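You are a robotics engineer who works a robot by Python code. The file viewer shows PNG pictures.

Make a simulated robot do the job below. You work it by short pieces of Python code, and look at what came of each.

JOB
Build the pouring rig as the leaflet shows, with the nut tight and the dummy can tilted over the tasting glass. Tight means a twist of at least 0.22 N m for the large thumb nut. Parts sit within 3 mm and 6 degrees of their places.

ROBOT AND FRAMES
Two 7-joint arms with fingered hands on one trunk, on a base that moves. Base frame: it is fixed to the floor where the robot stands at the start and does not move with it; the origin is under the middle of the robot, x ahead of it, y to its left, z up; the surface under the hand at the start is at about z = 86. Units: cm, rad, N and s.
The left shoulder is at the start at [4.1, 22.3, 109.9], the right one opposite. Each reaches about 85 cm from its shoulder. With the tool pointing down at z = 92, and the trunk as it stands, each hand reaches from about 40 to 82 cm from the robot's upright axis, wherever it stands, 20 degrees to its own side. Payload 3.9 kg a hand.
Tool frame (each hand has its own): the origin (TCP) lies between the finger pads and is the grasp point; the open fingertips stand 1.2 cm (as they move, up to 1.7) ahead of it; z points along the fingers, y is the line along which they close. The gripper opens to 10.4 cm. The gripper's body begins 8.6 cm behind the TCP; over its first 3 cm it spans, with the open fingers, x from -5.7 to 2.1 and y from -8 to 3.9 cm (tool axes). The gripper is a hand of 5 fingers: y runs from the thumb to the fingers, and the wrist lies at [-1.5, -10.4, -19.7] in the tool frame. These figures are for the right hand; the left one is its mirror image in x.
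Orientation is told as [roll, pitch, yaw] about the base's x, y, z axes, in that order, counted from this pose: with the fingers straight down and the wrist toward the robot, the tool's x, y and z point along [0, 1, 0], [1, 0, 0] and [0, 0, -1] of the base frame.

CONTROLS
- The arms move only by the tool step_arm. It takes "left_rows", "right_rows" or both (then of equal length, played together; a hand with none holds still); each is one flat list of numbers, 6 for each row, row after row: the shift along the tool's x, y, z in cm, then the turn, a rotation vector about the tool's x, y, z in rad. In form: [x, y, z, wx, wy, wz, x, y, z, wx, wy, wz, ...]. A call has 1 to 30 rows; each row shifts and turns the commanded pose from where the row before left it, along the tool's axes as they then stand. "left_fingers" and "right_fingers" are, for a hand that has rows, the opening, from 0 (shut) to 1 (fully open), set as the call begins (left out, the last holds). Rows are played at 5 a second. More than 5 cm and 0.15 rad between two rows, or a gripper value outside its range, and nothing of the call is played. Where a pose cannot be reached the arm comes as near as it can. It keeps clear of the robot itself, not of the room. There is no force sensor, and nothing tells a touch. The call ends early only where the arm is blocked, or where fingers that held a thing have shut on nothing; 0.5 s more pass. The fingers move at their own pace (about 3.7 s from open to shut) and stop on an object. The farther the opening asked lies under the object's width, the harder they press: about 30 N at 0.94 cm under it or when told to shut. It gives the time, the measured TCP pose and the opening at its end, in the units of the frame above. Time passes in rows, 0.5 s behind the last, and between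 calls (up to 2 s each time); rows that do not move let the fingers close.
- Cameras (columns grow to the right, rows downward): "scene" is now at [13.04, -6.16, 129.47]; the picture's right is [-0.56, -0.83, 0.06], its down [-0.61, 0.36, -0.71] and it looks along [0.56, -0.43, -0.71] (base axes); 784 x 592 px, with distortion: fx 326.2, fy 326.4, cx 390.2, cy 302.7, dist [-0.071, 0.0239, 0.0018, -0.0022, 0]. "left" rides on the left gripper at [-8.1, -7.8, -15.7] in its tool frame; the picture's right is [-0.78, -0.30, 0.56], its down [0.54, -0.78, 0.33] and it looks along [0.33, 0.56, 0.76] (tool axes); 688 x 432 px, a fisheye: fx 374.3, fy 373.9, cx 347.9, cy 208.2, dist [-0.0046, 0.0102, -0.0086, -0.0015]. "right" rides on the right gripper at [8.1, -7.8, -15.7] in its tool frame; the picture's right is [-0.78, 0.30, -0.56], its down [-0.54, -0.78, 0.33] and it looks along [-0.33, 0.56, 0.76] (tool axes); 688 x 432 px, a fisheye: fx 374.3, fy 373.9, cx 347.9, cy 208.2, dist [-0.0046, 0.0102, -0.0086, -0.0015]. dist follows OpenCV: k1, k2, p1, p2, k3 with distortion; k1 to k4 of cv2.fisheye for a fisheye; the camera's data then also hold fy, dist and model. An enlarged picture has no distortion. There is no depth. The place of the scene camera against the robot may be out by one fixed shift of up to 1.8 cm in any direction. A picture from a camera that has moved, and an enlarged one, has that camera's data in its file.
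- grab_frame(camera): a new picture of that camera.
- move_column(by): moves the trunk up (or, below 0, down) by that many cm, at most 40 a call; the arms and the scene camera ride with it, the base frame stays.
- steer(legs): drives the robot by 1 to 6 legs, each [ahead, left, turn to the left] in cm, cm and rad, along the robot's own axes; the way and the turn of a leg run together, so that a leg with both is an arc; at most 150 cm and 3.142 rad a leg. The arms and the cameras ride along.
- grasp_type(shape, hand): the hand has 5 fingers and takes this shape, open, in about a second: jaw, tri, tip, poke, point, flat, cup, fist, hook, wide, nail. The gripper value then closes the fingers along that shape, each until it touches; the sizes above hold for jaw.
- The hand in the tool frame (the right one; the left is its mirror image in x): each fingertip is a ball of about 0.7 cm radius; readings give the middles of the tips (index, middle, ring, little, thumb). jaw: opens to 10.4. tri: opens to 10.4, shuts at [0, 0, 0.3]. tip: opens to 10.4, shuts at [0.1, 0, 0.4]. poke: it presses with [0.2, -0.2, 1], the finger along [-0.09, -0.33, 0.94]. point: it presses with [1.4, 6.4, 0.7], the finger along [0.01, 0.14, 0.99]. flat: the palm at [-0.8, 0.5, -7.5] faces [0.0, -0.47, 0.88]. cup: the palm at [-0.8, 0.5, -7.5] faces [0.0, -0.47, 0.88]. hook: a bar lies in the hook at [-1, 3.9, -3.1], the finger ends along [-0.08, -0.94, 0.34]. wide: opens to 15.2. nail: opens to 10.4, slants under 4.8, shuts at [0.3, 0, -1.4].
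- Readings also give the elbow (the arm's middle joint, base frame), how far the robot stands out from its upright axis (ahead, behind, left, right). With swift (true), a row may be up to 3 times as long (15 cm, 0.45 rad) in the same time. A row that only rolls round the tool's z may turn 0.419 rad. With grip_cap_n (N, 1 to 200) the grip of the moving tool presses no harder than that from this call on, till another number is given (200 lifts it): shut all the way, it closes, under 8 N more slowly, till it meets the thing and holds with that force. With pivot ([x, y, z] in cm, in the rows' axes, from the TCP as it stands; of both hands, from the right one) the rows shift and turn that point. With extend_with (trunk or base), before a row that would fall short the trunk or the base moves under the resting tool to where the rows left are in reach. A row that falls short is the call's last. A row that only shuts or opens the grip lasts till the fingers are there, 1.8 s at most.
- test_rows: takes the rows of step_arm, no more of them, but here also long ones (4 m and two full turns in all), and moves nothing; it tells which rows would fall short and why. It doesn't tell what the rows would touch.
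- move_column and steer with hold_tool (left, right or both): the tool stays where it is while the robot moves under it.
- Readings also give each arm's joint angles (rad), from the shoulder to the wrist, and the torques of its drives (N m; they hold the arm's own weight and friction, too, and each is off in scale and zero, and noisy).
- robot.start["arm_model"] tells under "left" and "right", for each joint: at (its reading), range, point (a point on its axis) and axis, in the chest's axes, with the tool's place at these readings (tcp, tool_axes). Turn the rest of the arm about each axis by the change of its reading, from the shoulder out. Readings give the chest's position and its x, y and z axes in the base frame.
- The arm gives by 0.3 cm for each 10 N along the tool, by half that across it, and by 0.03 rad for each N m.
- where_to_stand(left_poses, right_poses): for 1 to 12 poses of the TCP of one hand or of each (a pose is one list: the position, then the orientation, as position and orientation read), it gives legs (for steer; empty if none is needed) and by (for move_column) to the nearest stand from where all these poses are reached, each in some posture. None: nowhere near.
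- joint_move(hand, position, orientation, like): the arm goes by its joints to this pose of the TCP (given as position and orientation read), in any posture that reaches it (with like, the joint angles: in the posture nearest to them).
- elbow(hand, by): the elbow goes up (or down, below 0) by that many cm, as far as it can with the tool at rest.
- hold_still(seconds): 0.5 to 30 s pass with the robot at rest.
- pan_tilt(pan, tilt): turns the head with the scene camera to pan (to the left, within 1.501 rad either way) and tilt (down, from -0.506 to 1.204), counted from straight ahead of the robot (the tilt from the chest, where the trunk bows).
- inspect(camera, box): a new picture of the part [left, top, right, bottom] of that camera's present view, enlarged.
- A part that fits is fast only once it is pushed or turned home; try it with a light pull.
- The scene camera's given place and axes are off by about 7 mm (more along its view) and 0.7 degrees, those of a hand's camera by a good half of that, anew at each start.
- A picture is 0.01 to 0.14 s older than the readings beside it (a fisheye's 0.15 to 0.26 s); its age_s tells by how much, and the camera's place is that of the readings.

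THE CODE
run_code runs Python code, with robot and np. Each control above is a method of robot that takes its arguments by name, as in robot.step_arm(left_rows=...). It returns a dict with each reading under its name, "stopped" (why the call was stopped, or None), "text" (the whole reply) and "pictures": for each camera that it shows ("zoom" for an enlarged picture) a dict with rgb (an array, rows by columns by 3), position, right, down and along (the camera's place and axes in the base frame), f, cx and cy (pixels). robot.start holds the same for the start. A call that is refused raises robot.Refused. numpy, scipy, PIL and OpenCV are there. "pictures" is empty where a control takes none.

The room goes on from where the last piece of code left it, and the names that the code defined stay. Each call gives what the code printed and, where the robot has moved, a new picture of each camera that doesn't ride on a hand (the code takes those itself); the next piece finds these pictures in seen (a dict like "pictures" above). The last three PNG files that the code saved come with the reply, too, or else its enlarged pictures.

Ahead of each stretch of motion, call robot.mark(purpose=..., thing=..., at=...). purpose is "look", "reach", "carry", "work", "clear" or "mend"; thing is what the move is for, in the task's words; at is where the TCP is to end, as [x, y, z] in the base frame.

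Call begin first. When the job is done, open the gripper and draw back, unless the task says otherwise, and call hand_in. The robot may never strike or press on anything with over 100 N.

Request:
begin()

```text
The code runs in /workdir/runs/start0.
t: 0.0
left_position: [50.35, -1.52, 118.04]
left_orientation: [0.0, 0.0, 0.001]
left_grip_width: 10.35
left_shape: jaw
left_fingertips: [[-0.6, 5.83, 0.33], [1.08, 5.86, 0.46], [2.78, 6.06, 0.08], [4.32, 5.69, -1.89], [0.01, -5.85, 0.17]]
left_joint angles: [2.047, 0.161, -1.141, 1.419, 1.225, -1.892, 1.145]
left_joint torques: [15.22, 2.27, 6.2, -2.4, -0.61, 0.54, -0.1]
left_elbow: [34.18, 25.88, 122.52]
right_position: [33.58, -47.94, 112.19]
right_orientation: [0.002, 0.0, -0.001]
right_grip_width: 10.38
right_shape: jaw
right_fingertips: [[0.62, 5.79, 0.34], [-1.08, 5.9, 0.43], [-2.79, 5.87, 0.03], [-4.31, 5.75, -1.9], [0.02, -5.89, 0.14]]
right_joint angles: [0.922, 2.04, -0.358, 1.908, 1.97, -1.278, 0.152]
right_joint torques: [3.02, 8.37, 5.76, -2.61, -0.12, 0.83, 0.04]
right_elbow: [-5.11, -51.51, 120.93]
trunk travel left (down, up): [-21.9, 17.3]
robot x, y, heading: [-0.29, -0.02, -0.001]
stands out: [57.9, 40.8, 32.8, 58.9]
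chest position: [0.11, -0.17, 110.34]
chest axes: [[0.9942, 0.0002, -0.1079], [0.0, 1.0, 0.0021], [0.1079, -0.0021, 0.9942]]
head pan, tilt: [-0.593, 0.695]
at 0 s; pictures: scene
```

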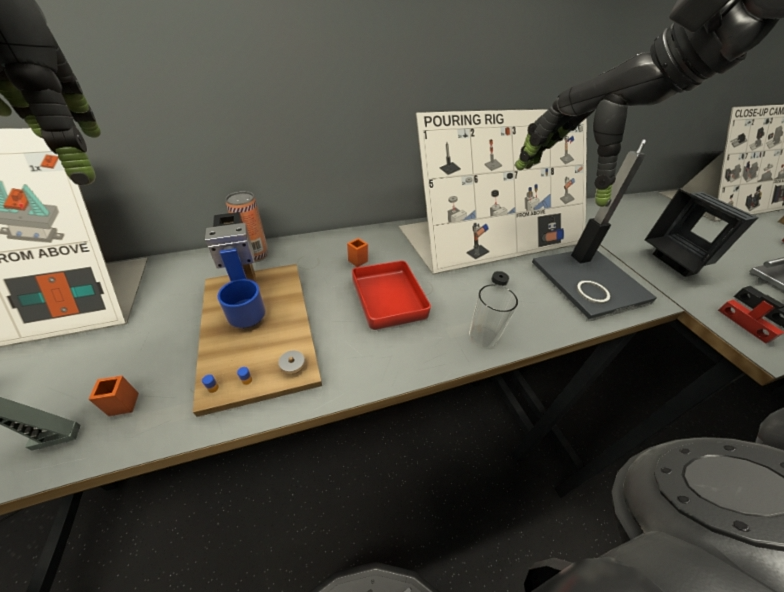

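```python
from PIL import Image
import cv2, json
def save(p,name):
    Image.fromarray(p['rgb']).save(name)
print(robot.start.keys())
print(robot.start['arm_model'])
r=robot.inspect(camera='scene',box=[405,95,605,280]); save(r['pictures']['zoom'],'a.png'); print(r['text']); print({k:v for k,v in r['pictures']['zoom'].items() if k!='rgb'})
r=robot.inspect(camera='scene',box=[170,180,350,420]); save(r['pictures']['zoom'],'b.png')
r=robot.inspect(camera='scene',box=[450,125,690,360]); save(r['pictures']['zoom'],'c.png')
```

```text
dict_keys(['stopped', 'text', 't', 'left_position', 'left_orientation', 'left_grip_width', 'left_shape', 'left_fingertips', 'left_joint angles', 'left_joint torques', 'left_elbow', 'right_position', 'right_orientation', 'right_grip_width', 'right_shape', 'right_fingertips', 'right_joint angles', 'right_joint torques', 'right_elbow', 'trunk travel left (down, up)', 'robot x, y, heading', 'stands out', 'chest position', 'chest axes', 'head pan, tilt', 'pictures', 'arm_model'])
{'left': {'at': [2.04692, 0.16074, -1.14197, 1.41965, 1.22574, -1.89106, 1.14476], 'range': [[-1.15192, 2.96706], [-0.40143, 2.56563], [-2.56563, 2.56563], [0.03491, 2.51327], [-2.86234, 2.86234], [-2.00713, 2.00713], [-3.00197, 3.00197]], 'point': [[3.95, 15.59, 0.02], [3.95, 22.54, 0.01], [12.57, 24.12, 4.46], [32.56, 26.01, 15.71], [35.0, 18.26, 21.32], [36.47, 0.52, 31.63], [40.23, 0.51, 27.62]], 'axis': [[-0.0002, -1.0, 0.0021], [-0.4587, 0.002, 0.8886], [-0.8772, -0.1608, -0.4525], [0.4762, -0.4121, -0.7768], [-0.0712, 0.8624, -0.5012], [-0.6637, -0.4161, -0.6216], [-0.6843, 0.0022, 0.7292]], 'slides': [False, False, False, False, False, False, False], 'tcp': [48.98, -1.04, 13.15], 'tool_axes': [[-0.0008, 1.0, -0.0037], [0.9942, 0.0012, 0.1077], [0.1077, -0.0036, -0.9942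]]}, 'right': {'at': [0.92136, 2.04116, -0.35762, 1.90764, 1.9696, -1.27671, 0.15097], 'range': [[-1.15192, 2.96706], [-0.40143, 2.56563], [-2.56563, 2.56563], [0.03491, 2.51327], [-2.86234, 2.86234], [-2.00713, 2.00713], [-3.00197, 3.00197]], 'point': [[3.94, -15.12, 0.09], [3.94, -22.07, 0.1], [0.39, -30.83, 2.81], [-6.27, -51.57, 10.25], [2.19, -51.94, 15.36], [20.45, -48.95, 24.32], [24.21, -48.96, 20.3]], 'axis': [[-0.0002, -1.0, 0.0021], [-0.6043, -0.0015, -0.7967], [-0.3613, -0.8908, 0.2757], [-0.4537, 0.4263, 0.7826], [0.8883, 0.1457, 0.4356], [0.1101, -0.9883, 0.1059], [0.6842, -0.0019, -0.7293]], 'slides': [False, False, False, False, False, False, False], 'tcp': [32.95, -47.5, 5.82], 'tool_axes': [[-0.0004, 1.0, -0.003], [0.9942, 0.0008, 0.1075], [0.1075, -0.0029, -0.9942]]}}
3.01 times; it has an f, cx and cy of its own
{'position': array([ 13.04,  -6.16, 129.47]), 'right': array([-0.5554, -0.8295,  0.0585]), 'down': array([-0.6108,  0.3592, -0.7056]), 'along': array([ 0.5643, -0.4276, -0.7062]), 'f': 981.0, 'cx': 28.3, 'cy': 659.4, 'age_s': 0.036}
at 0 s; pictures: a.png, b.png, c.png
```

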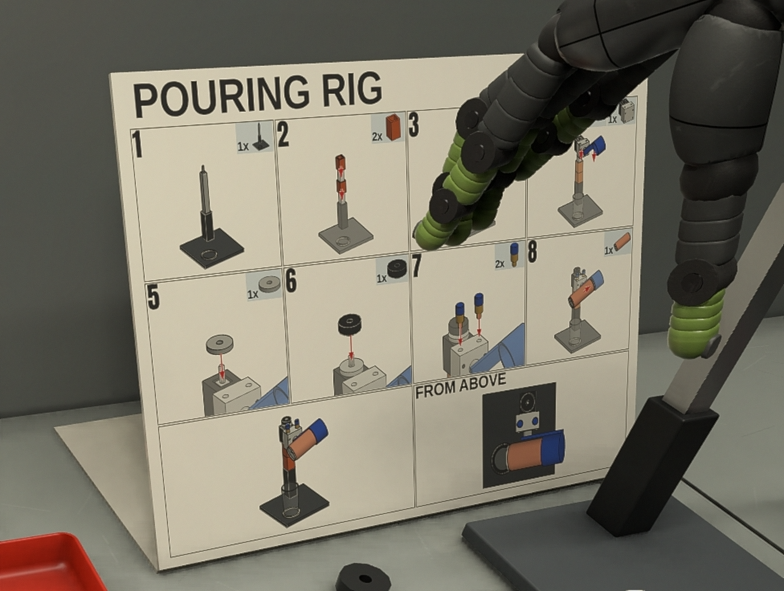

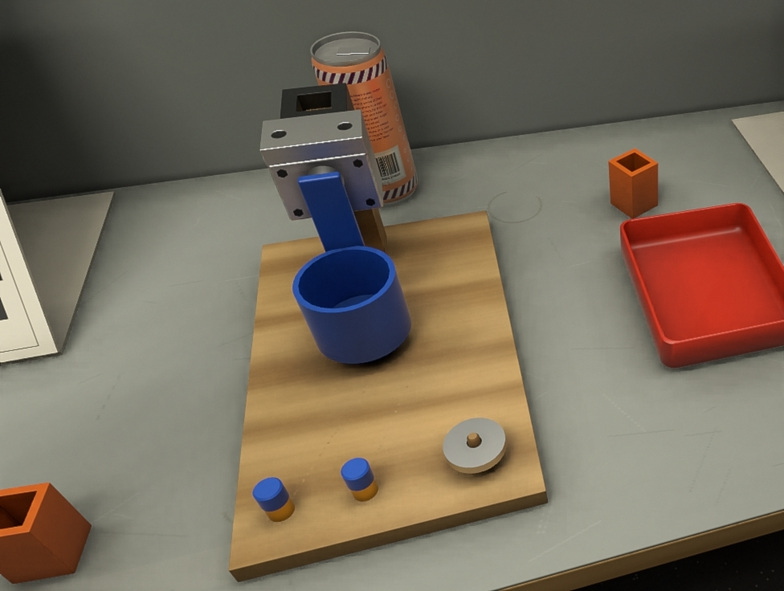

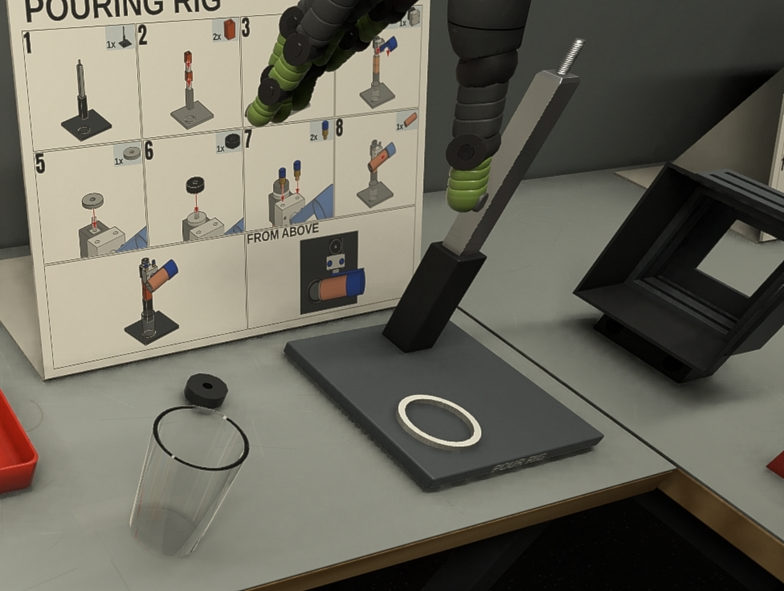

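```python
r=robot.grab_frame(camera='right'); PR0=r['pictures']['right']; save(PR0,'a.png');print({k:v for k,v in PR0.items() if k!='rgb'})
r=robot.grab_frame(camera='left'); PL0=r['pictures']['left']; save(PL0,'b.png');print({k:v for k,v in PL0.items() if k!='rgb'})
r=robot.inspect(camera='scene',box=[425,170,555,268]); save(r['pictures']['zoom'],'c.png')
S0=robot.start['pictures']['scene'];print({k:v for k,v in S0.items() if k!='rgb'})
```

```text
{'position': array([ 25.84, -40.01, 127.85]), 'right': array([ 0.2967, -0.7761,  0.5564]), 'down': array([-0.7773, -0.5348, -0.3315]), 'along': array([ 0.5548, -0.3341, -0.7619]), 'f': 374.3, 'cx': 347.9, 'cy': 208.2, 'fy': 373.9, 'dist': array([-0.0046,  0.0102, -0.0086, -0.0015]), 'model': 'fisheye', 'age_s': 0.229}
{'position': array([ 42.76,  -9.87, 133.72]), 'right': array([-0.2968, -0.7759, -0.5565]), 'down': array([-0.7774,  0.5348, -0.3311]), 'along': array([ 0.5545,  0.3344, -0.762 ]), 'f': 374.3, 'cx': 347.9, 'cy': 208.2, 'fy': 373.9, 'dist': array([-0.0046,  0.0102, -0.0086, -0.0015]), 'model': 'fisheye', 'age_s': 0.227}
{'position': array([ 13.04,  -6.16, 129.47]), 'right': array([-0.5554, -0.8295,  0.0585]), 'down': array([-0.6108,  0.3592, -0.7056]), 'along': array([ 0.5643, -0.4276, -0.7062]), 'f': 326.2, 'cx': 390.2, 'cy': 302.7, 'fy': 326.4, 'dist': array([-0.071 ,  0.0239,  0.0018, -0.0022,  0.    ]), 'model': 'radial', 'age_s': 0.036}
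at 0 s; pictures: a.png, b.png, c.png
```

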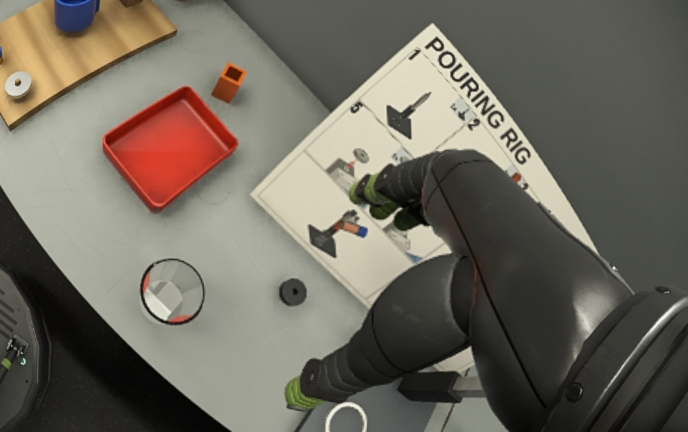

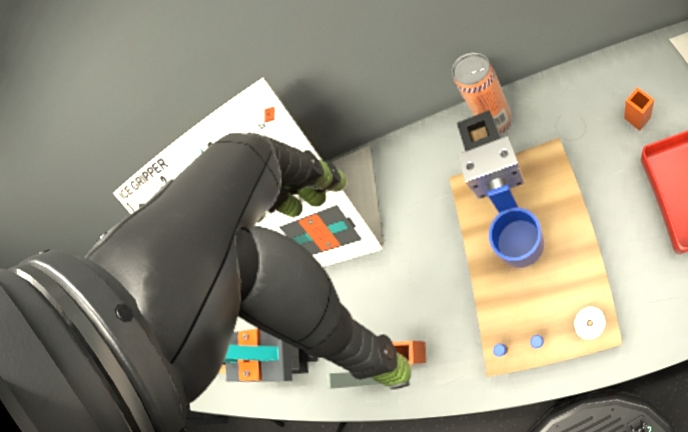

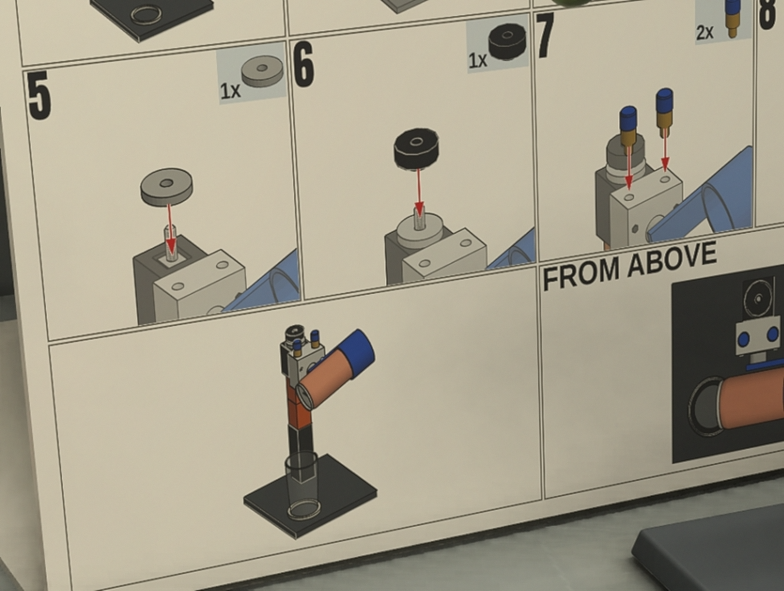

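```python
def zoom(cam,box,name=None):
    r=robot.inspect(camera=cam,box=list(map(float,box))); p=r['pictures']['zoom']
    if name: save(p,name)
    return p
p=zoom('scene',[420,120,520,195],'a.png')
p=zoom('scene',[510,112,600,180],'b.png')
p=zoom('scene',[505,160,615,255],'c.png')
```

```text
at 0 s; pictures: a.png, b.png, c.png
```

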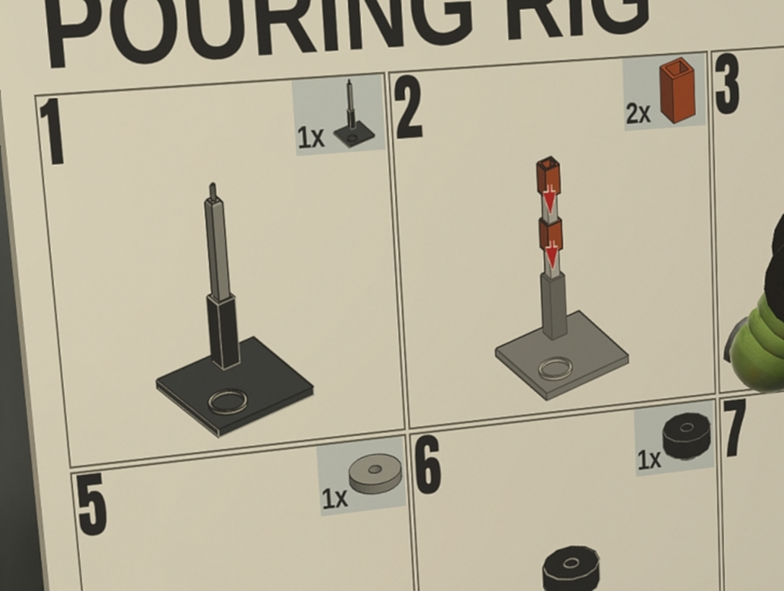

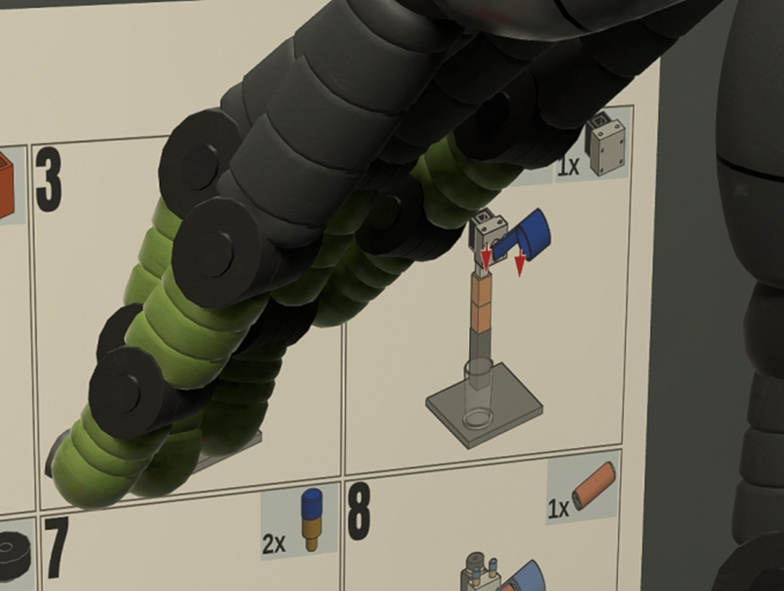

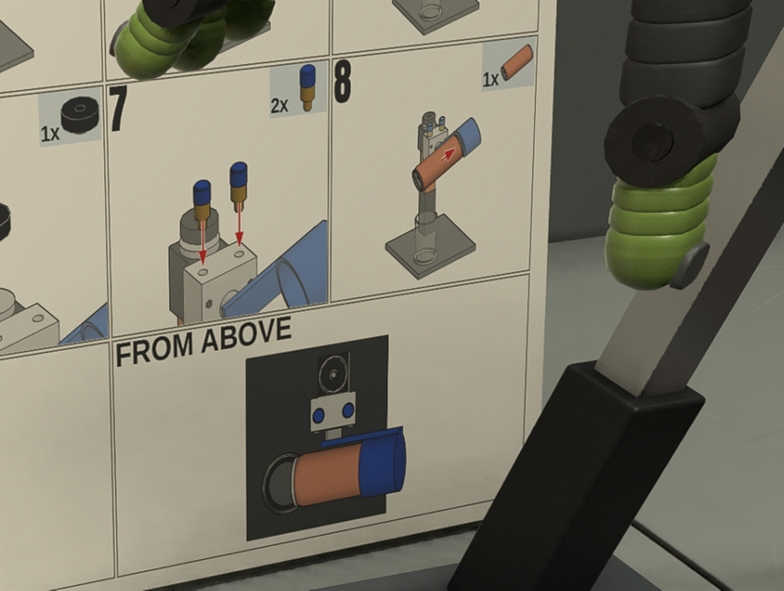

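```python
from scipy.spatial.transform import Rotation as Rot
from scipy.optimize import least_squares
np.set_printoptions(precision=3,suppress=True,linewidth=160)
def camR(p): 
    M=np.array([p['right'],p['down'],p['along']],float).T
    u,s,vt=np.linalg.svd(M); return u@vt
def Kmat(p): return np.array([[p['f'],0,p['cx']],[0,p.get('fy',p['f']),p['cy']],[0,0,1.]])
def ray_c(p,uv):
    uv=np.array(uv,float).reshape(-1,1,2); m=p.get('model')
    if m=='fisheye': n=cv2.fisheye.undistortPoints(uv,Kmat(p),np.array(p['dist'],float))
    elif m=='radial': n=cv2.undistortPointsIter(uv,Kmat(p),np.array(p['dist'],float),None,None,(3,100,1e-9))
    else: n=cv2.undistortPoints(uv,Kmat(p),None)
    n=n.reshape(-1,2); d=np.c_[n,np.ones(len(n))]; return d/np.linalg.norm(d,axis=1)[:,None]
def ray(p,uv): return (ray_c(p,uv)@camR(p).T)
def onz(p,uv,z):
    d=ray(p,uv); o=np.array(p['position']); t=(z-o[2])/d[:,2]; X=o+d*t[:,None]; return X[0] if len(X)==1 else X
def proj(p,X):
    X=np.array(X,float).reshape(-1,3); c=(X-p['position'])@camR(p); m=p.get('model')
    if m=='fisheye': uv,_=cv2.fisheye.projectPoints(c.reshape(-1,1,3),np.zeros(3),np.zeros(3),Kmat(p),np.array(p['dist'],float))
    else: uv,_=cv2.projectPoints(c.reshape(-1,1,3),np.zeros(3),np.zeros(3),Kmat(p),np.array(p['dist'],float) if m=='radial' else None)
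    uv=uv.reshape(-1,2); return uv[0] if len(uv)==1 else uv
def tri(obs):
    A=np.zeros((3,3));b=np.zeros(3);L=[]
    for p,uv in obs:
        d=ray(p,uv)[0];o=np.array(p['position']);M=np.eye(3)-np.outer(d,d);A+=M;b+=M@o;L.append((M,o))
    X=np.linalg.solve(A,b); return X,np.array([np.linalg.norm(M@(X-o)) for M,o in L])
for n,uv in dict(edge1=(0,503),edge2=(400,391),edge3=(681,312),back1=(150,256),back2=(400,224),board_fl=(194,416),board_fr=(322,386),board_br=(298,268),sp1=(358,262),sp2=(120,408),glass=(484,337),nut=(500,280),base_l=(533,263),base_f=(589,319),base_r=(655,301),can=(252,255),tray=(392,300),leaf_l=(434,273),leaf_r=(582,244),t2edge=(760,377)).items():
    print(n,onz(S0,uv,86))
print(tri([(S0,(500,275)),(PR0,(293,291))]))
print(tri([(S0,(291.5,360)),(PR0,(17,82)),(PL0,(590,323))]))
print(tri([(S0,(357.5,243)),(PR0,(233,73)),(PL0,(640,98))]))
```

```text
edge1 [43.701 23.258 86.   ]
edge2 [ 31.552 -23.394  86.   ]
edge3 [ 14.71  -83.613  86.   ]
back1 [85.527  3.822 86.   ]
back2 [ 69.733 -50.164  86.   ]
board_fl [43.224  3.088 86.   ]
board_fr [ 38.379 -13.954  86.   ]
board_br [ 65.924 -21.64   86.   ]
sp1 [ 61.508 -33.374  86.   ]
sp2 [49.745 11.588 86.   ]
glass [ 32.317 -42.023  86.   ]
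nut [ 41.609 -56.365  86.   ]
base_l [ 41.839 -67.912  86.   ]
base_f [ 24.447 -63.471  86.   ]
base_r [ 19.486 -81.85   86.   ]
can [ 74.982 -14.865  86.   ]
tray [ 48.205 -33.183  86.   ]
leaf_l [ 50.431 -45.396  86.   ]
leaf_r [ 40.53  -86.457  86.   ]
t2edge [ -0.541 -78.735  86.   ]
(array([ 40.347, -54.221,  88.924]), array([0.398, 0.398]))
(array([ 43.231, -11.908,  88.244]), array([0.362, 0.782, 0.825]))
(array([ 62.176, -33.913,  89.997]), array([0.32 , 0.824, 0.572]))
at 0 s; pictures: none, as the robot has not moved
```

```python
p=zoom('scene',[180,185,300,335],'a.png')
p=zoom('left',[420,45,580,275],'b.png')
p=zoom('scene',[0,340,160,460],'c.png')
```

```text
at 0 s; pictures: a.png, b.png, c.png
```

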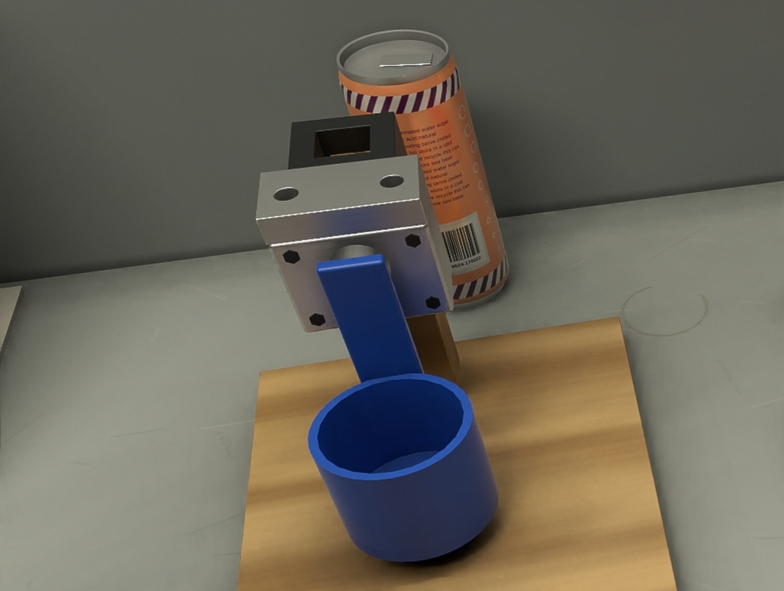

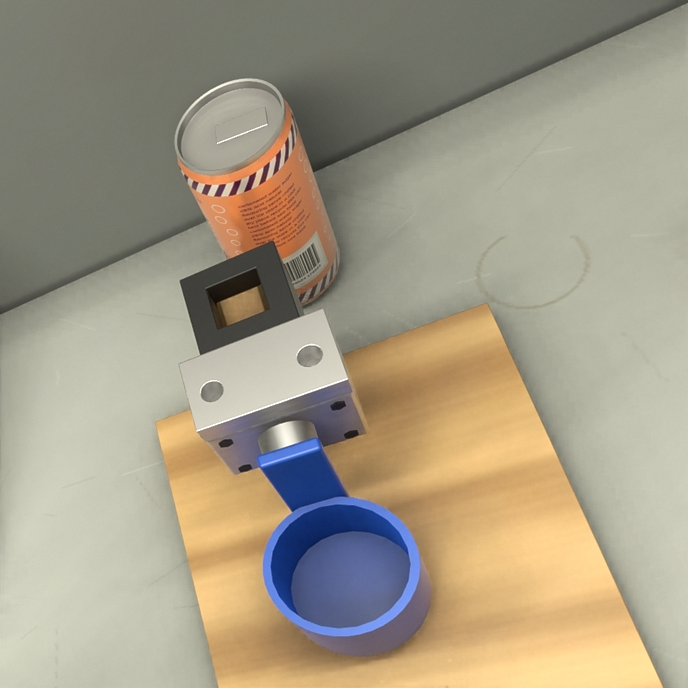

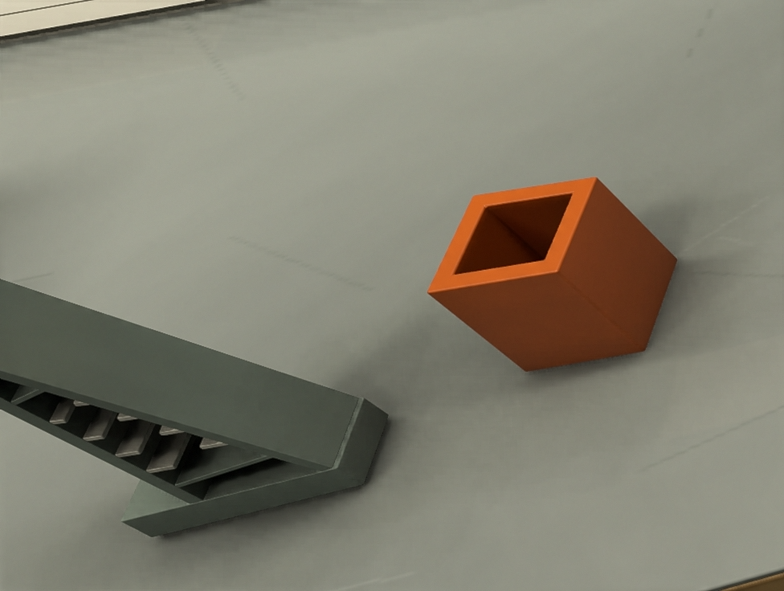

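```python
# store high-res tiles of the start views for later measuring
Z0={}
Z0['s_board']=zoom('scene',[185,330,330,425]); Z0['s_act']=zoom('scene',[180,185,300,335]); Z0['s_sp2']=zoom('scene',[50,350,180,448]); Z0['s_sp1']=zoom('scene',[320,230,450,335])
Z0['s_glass']=zoom('scene',[440,255,570,353]); Z0['s_base']=zoom('scene',[525,220,665,325]); Z0['s_post']=zoom('scene',[560,125,690,225]); Z0['s_leaf']=zoom('scene',[405,95,605,280])
Z0['l_board']=zoom('left',[470,280,630,390]); Z0['l_act']=zoom('left',[420,45,580,275]); Z0['l_sp1']=zoom('left',[590,60,688,170])
Z0['r_glass']=zoom('right',[125,240,325,345]); Z0['r_sp1']=zoom('right',[95,50,265,220]); Z0['r_board']=zoom('right',[0,0,185,135]); Z0['r_leaf']=zoom('right',[240,15,540,315])
robot.mark(purpose='look',thing='stand',at=[33.6,-47.9,112.2])
r=robot.pan_tilt(pan=-1.35,tilt=0.7); S1=r['pictures']['scene']; print(r['text'])
Z0['s1_base']=zoom('scene',[270,80,470,310],'a.png')
```

```text
Traceback (most recent call last):
  File "code6", line 9, in <module>
    r=robot.pan_tilt(pan=-1.35,tilt=0.7); S1=r['pictures']['scene']; print(r['text'])
                                             ~~~~~~~~~~~~~^^^^^^^^^
KeyError: 'scene'
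at 2 s; pictures: scene, 026_zoom.png, 027_zoom.png, 028_zoom.png
```

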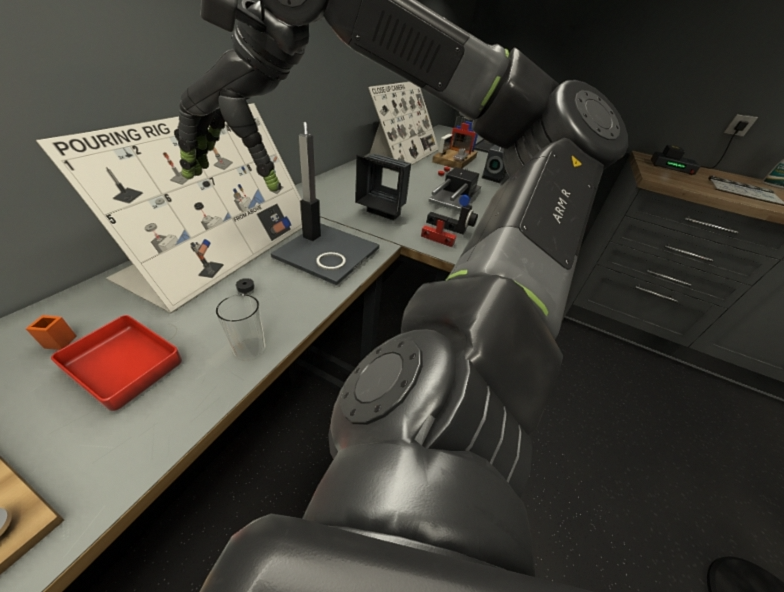

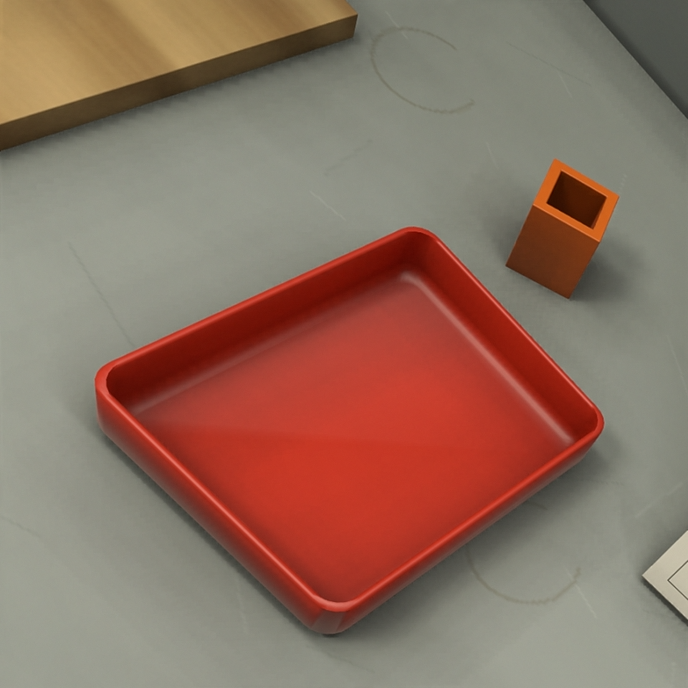

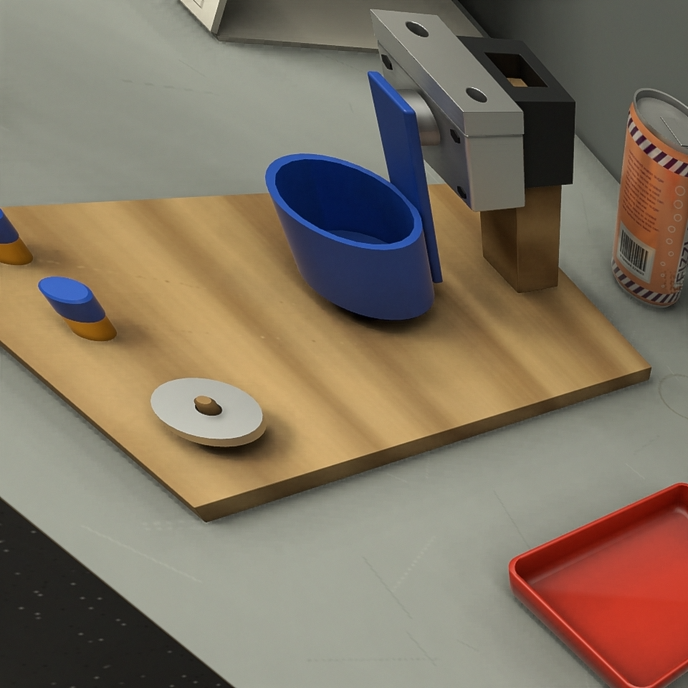

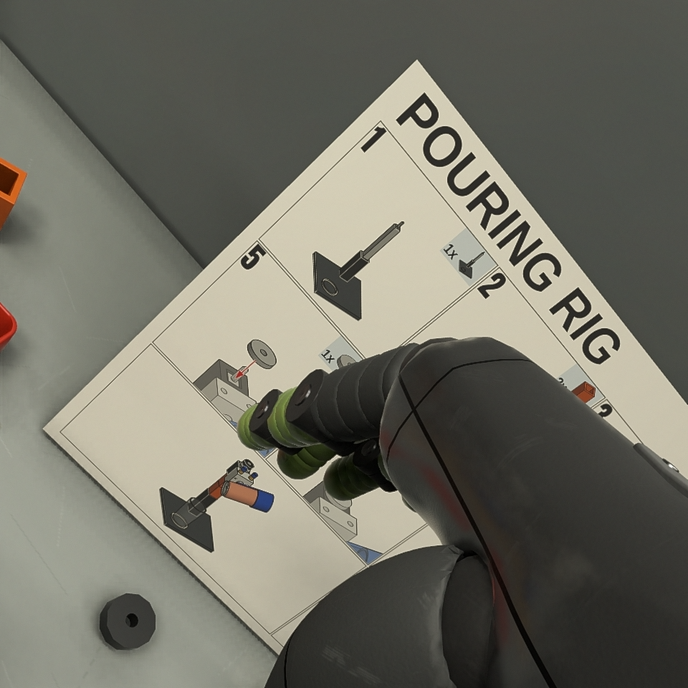

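```python
S1=seen['scene']; print({k:v for k,v in S1.items() if k!='rgb'})
Z0['s1_base']=zoom('scene',[205,110,405,290],'a.png')
Z0['s1_top']=zoom('scene',[270,110,345,165],'b.png')
save(Z0['s_post'],'c.png')
for k,p in Z0.items(): print(k,p['rgb'].shape,p['f'])
```

```text
{'position': array([  6.65, -10.51, 130.08]), 'right': array([-0.97 , -0.221,  0.105]), 'down': array([-0.224,  0.631, -0.743]), 'along': array([ 0.098, -0.744, -0.661]), 'f': 326.2, 'cx': 390.2, 'cy': 302.7, 'fy': 326.4, 'dist': array([-0.071,  0.024,  0.002, -0.002,  0.   ]), 'model': 'radial', 'age_s': 0.039}
s_board (591, 784, 3) 1699.7
s_act (591, 784, 3) 1247.4
s_sp2 (591, 784, 3) 1819.9
s_sp1 (591, 784, 3) 1826.4
s_glass (591, 784, 3) 1898.4
s_base (591, 784, 3) 1677.1
s_post (591, 784, 3) 1760.4
s_leaf (591, 784, 3) 981.0
l_board (688, 688, 3) 963.6
l_act (688, 688, 3) 911.7
l_sp1 (688, 688, 3) 1051.1
r_glass (688, 688, 3) 1049.0
r_sp1 (688, 688, 3) 1067.9
r_board (688, 688, 3) 580.9
r_leaf (688, 688, 3) 718.6
s1_base (591, 784, 3) 1025.6
s1_top (591, 784, 3) 3251.8
at 2 s; pictures: a.png, b.png, c.png
```

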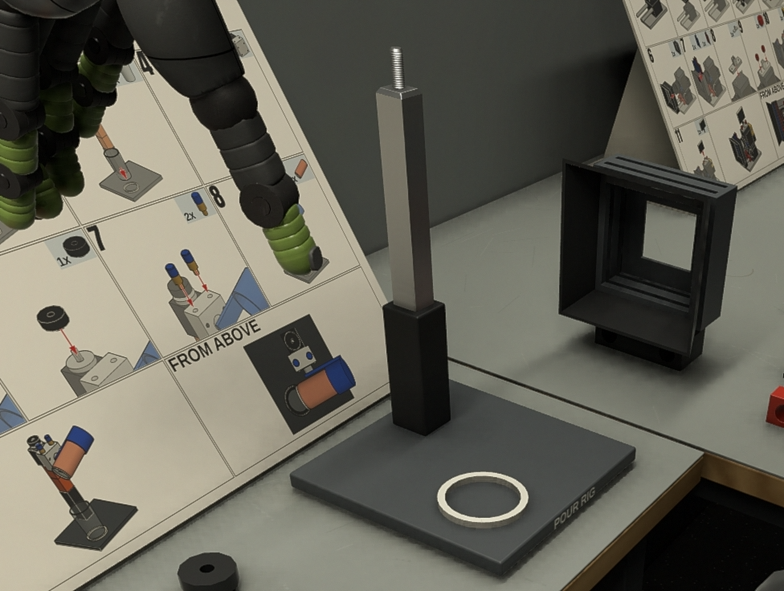

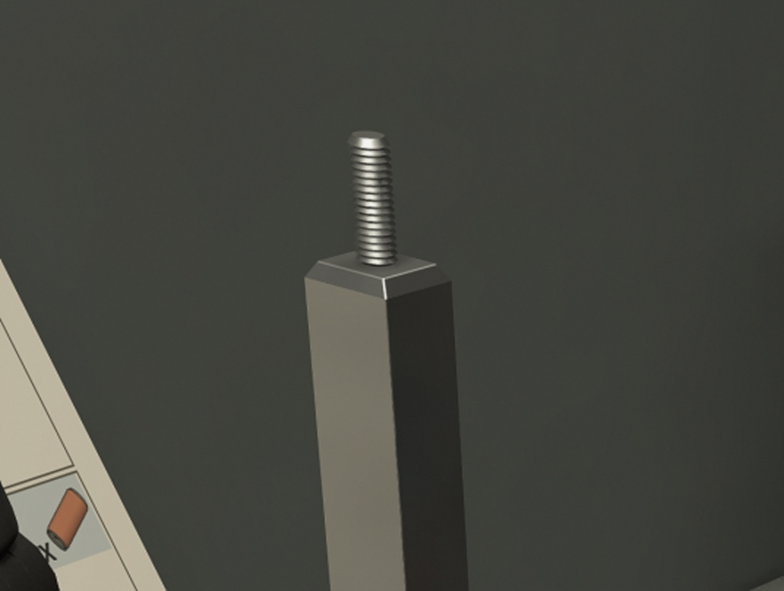

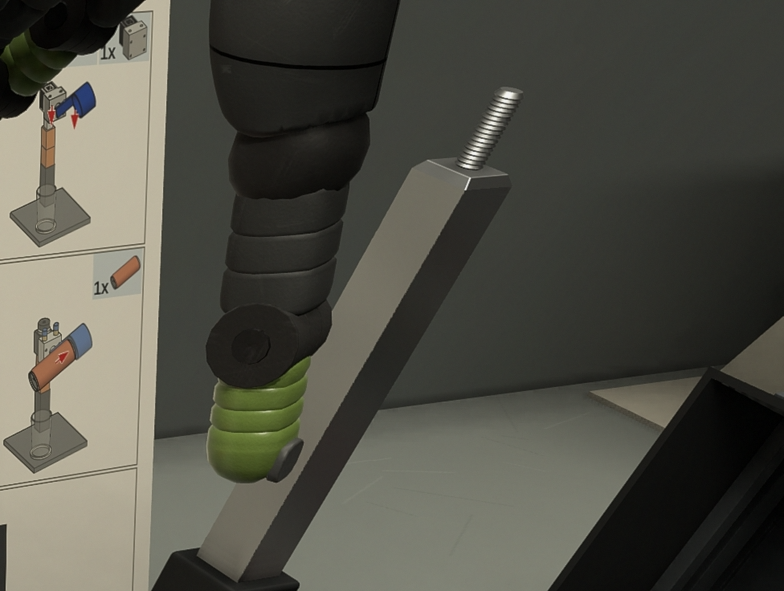

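```python
def crop(p,box,name,s=3,pts=None,lines=None,grid=20):
    im=p['rgb'] if isinstance(p,dict) else p
    l,t,r_,b=map(int,box); l=max(l,0);t=max(t,0)
    c=cv2.resize(im[t:b,l:r_],None,fx=s,fy=s,interpolation=cv2.INTER_CUBIC).copy()
    f=lambda u:(int(round((u[0]-l+.5)*s-.5)),int(round((u[1]-t+.5)*s-.5)))
    if grid:
        for x in range((l//grid+1)*grid,r_,grid):
            X=f((x,0))[0]; cv2.line(c,(X,0),(X,7),(255,255,0),1); cv2.putText(c,str(x),(X-12,18),0,.35,(255,255,0),1)
        for y in range((t//grid+1)*grid,b,grid):
            Y=f((0,y))[1]; cv2.line(c,(0,Y),(7,Y),(255,255,0),1); cv2.putText(c,str(y),(9,Y+4),0,.35,(255,255,0),1)
    if pts is not None:
        for u in np.reshape(pts,(-1,2)): cv2.drawMarker(c,f(u),(255,0,255),cv2.MARKER_CROSS,9,1)
    if lines is not None:
        for L in lines: cv2.polylines(c,[np.array([f(u) for u in L],np.int32)],False,(0,255,255),1,cv2.LINE_AA)
    Image.fromarray(c).save(name)
p=Z0['s1_base']
pl=onz(p,[(291,478),(501,566),(635,448),(452,380)],87.2); print(pl,[np.linalg.norm(pl[i]-pl[(i+1)%4]) for i in range(4)])
ft=onz(p,[(394,424),(425,435),(450,421)],87.2); print(ft)
c=(ft[0]+ft[2])/2
def height(p,uv,xy):
    d=ray(p,uv)[0];o=np.array(p['position']); t=((np.array(xy[:2])-o[:2])@d[:2])/(d[:2]@d[:2]); return o+t*d
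print(c,height(p,(396,48),c),height(p,(399,88),c),height(p,(414,303),c))
print('ring',onz(p,[(437,497),(528,497),(483,471),(483,522)],87.5))
save(Z0['s_board'],'a.png');save(Z0['l_board'],'b.png');save(Z0['s_sp1'],'c.png')
```

```text
[[ 42.227 -65.543  87.2  ]
 [ 25.062 -61.25   87.2  ]
 [ 20.36  -78.866  87.2  ]
 [ 37.245 -83.238  87.2  ]] [np.float64(17.69386907546343), np.float64(18.232697649505788), np.float64(17.441347566374255), np.float64(18.383184353320136)]
[[ 38.697 -75.004  87.2  ]
 [ 35.917 -74.427  87.2  ]
 [ 34.956 -77.081  87.2  ]]
[ 36.826 -76.042  87.2  ] [ 36.98  -75.971 113.317] [ 36.956 -75.982 111.079] [ 36.874 -76.02   96.973]
ring [[ 31.754 -66.692  87.5  ]
 [ 25.828 -69.034  87.5  ]
 [ 29.948 -70.986  87.5  ]
 [ 27.73  -65.052  87.5  ]]
at 2 s; pictures: a.png, b.png, c.png
```

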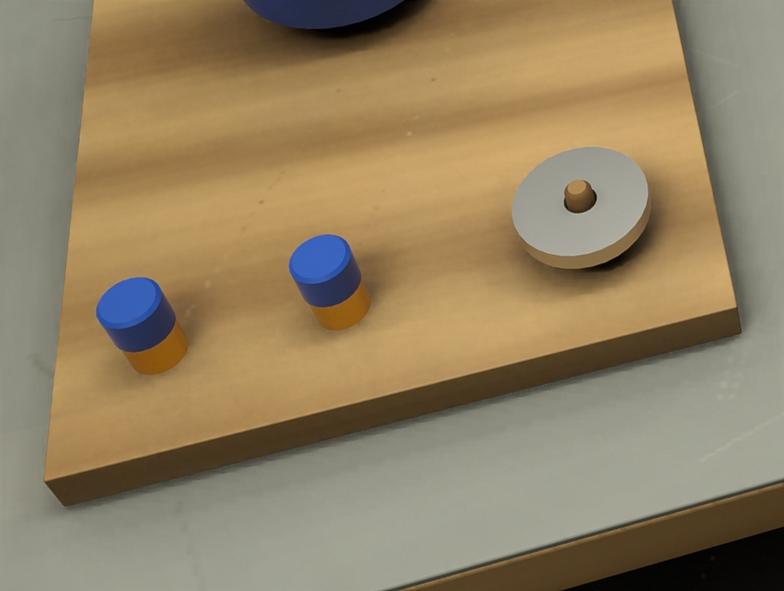

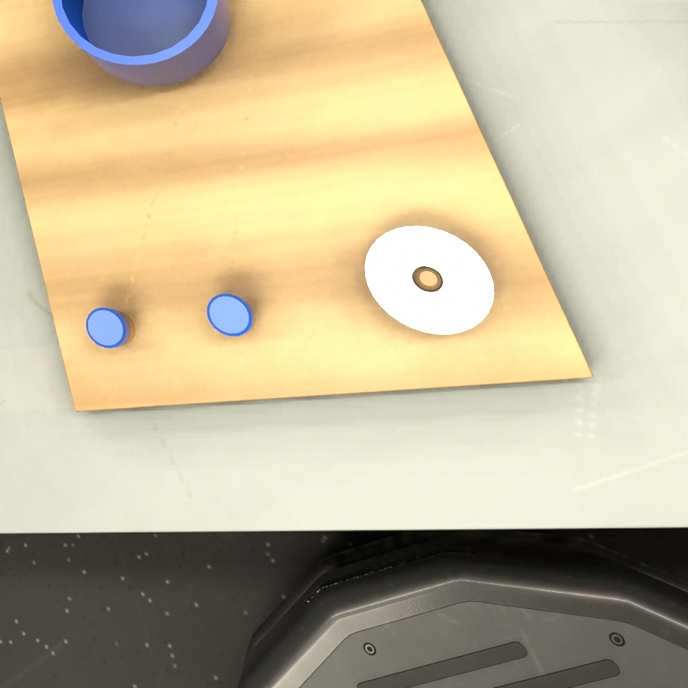

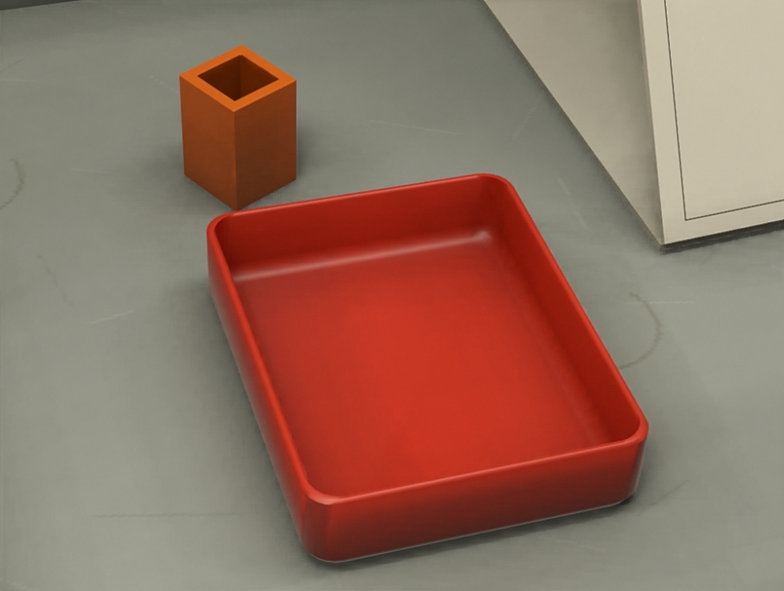

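```python
save(Z0['s_glass'],'a.png');save(Z0['r_glass'],'b.png');save(Z0['l_sp1'],'c.png')
```

```text
at 2 s; pictures: a.png, b.png, c.png
```

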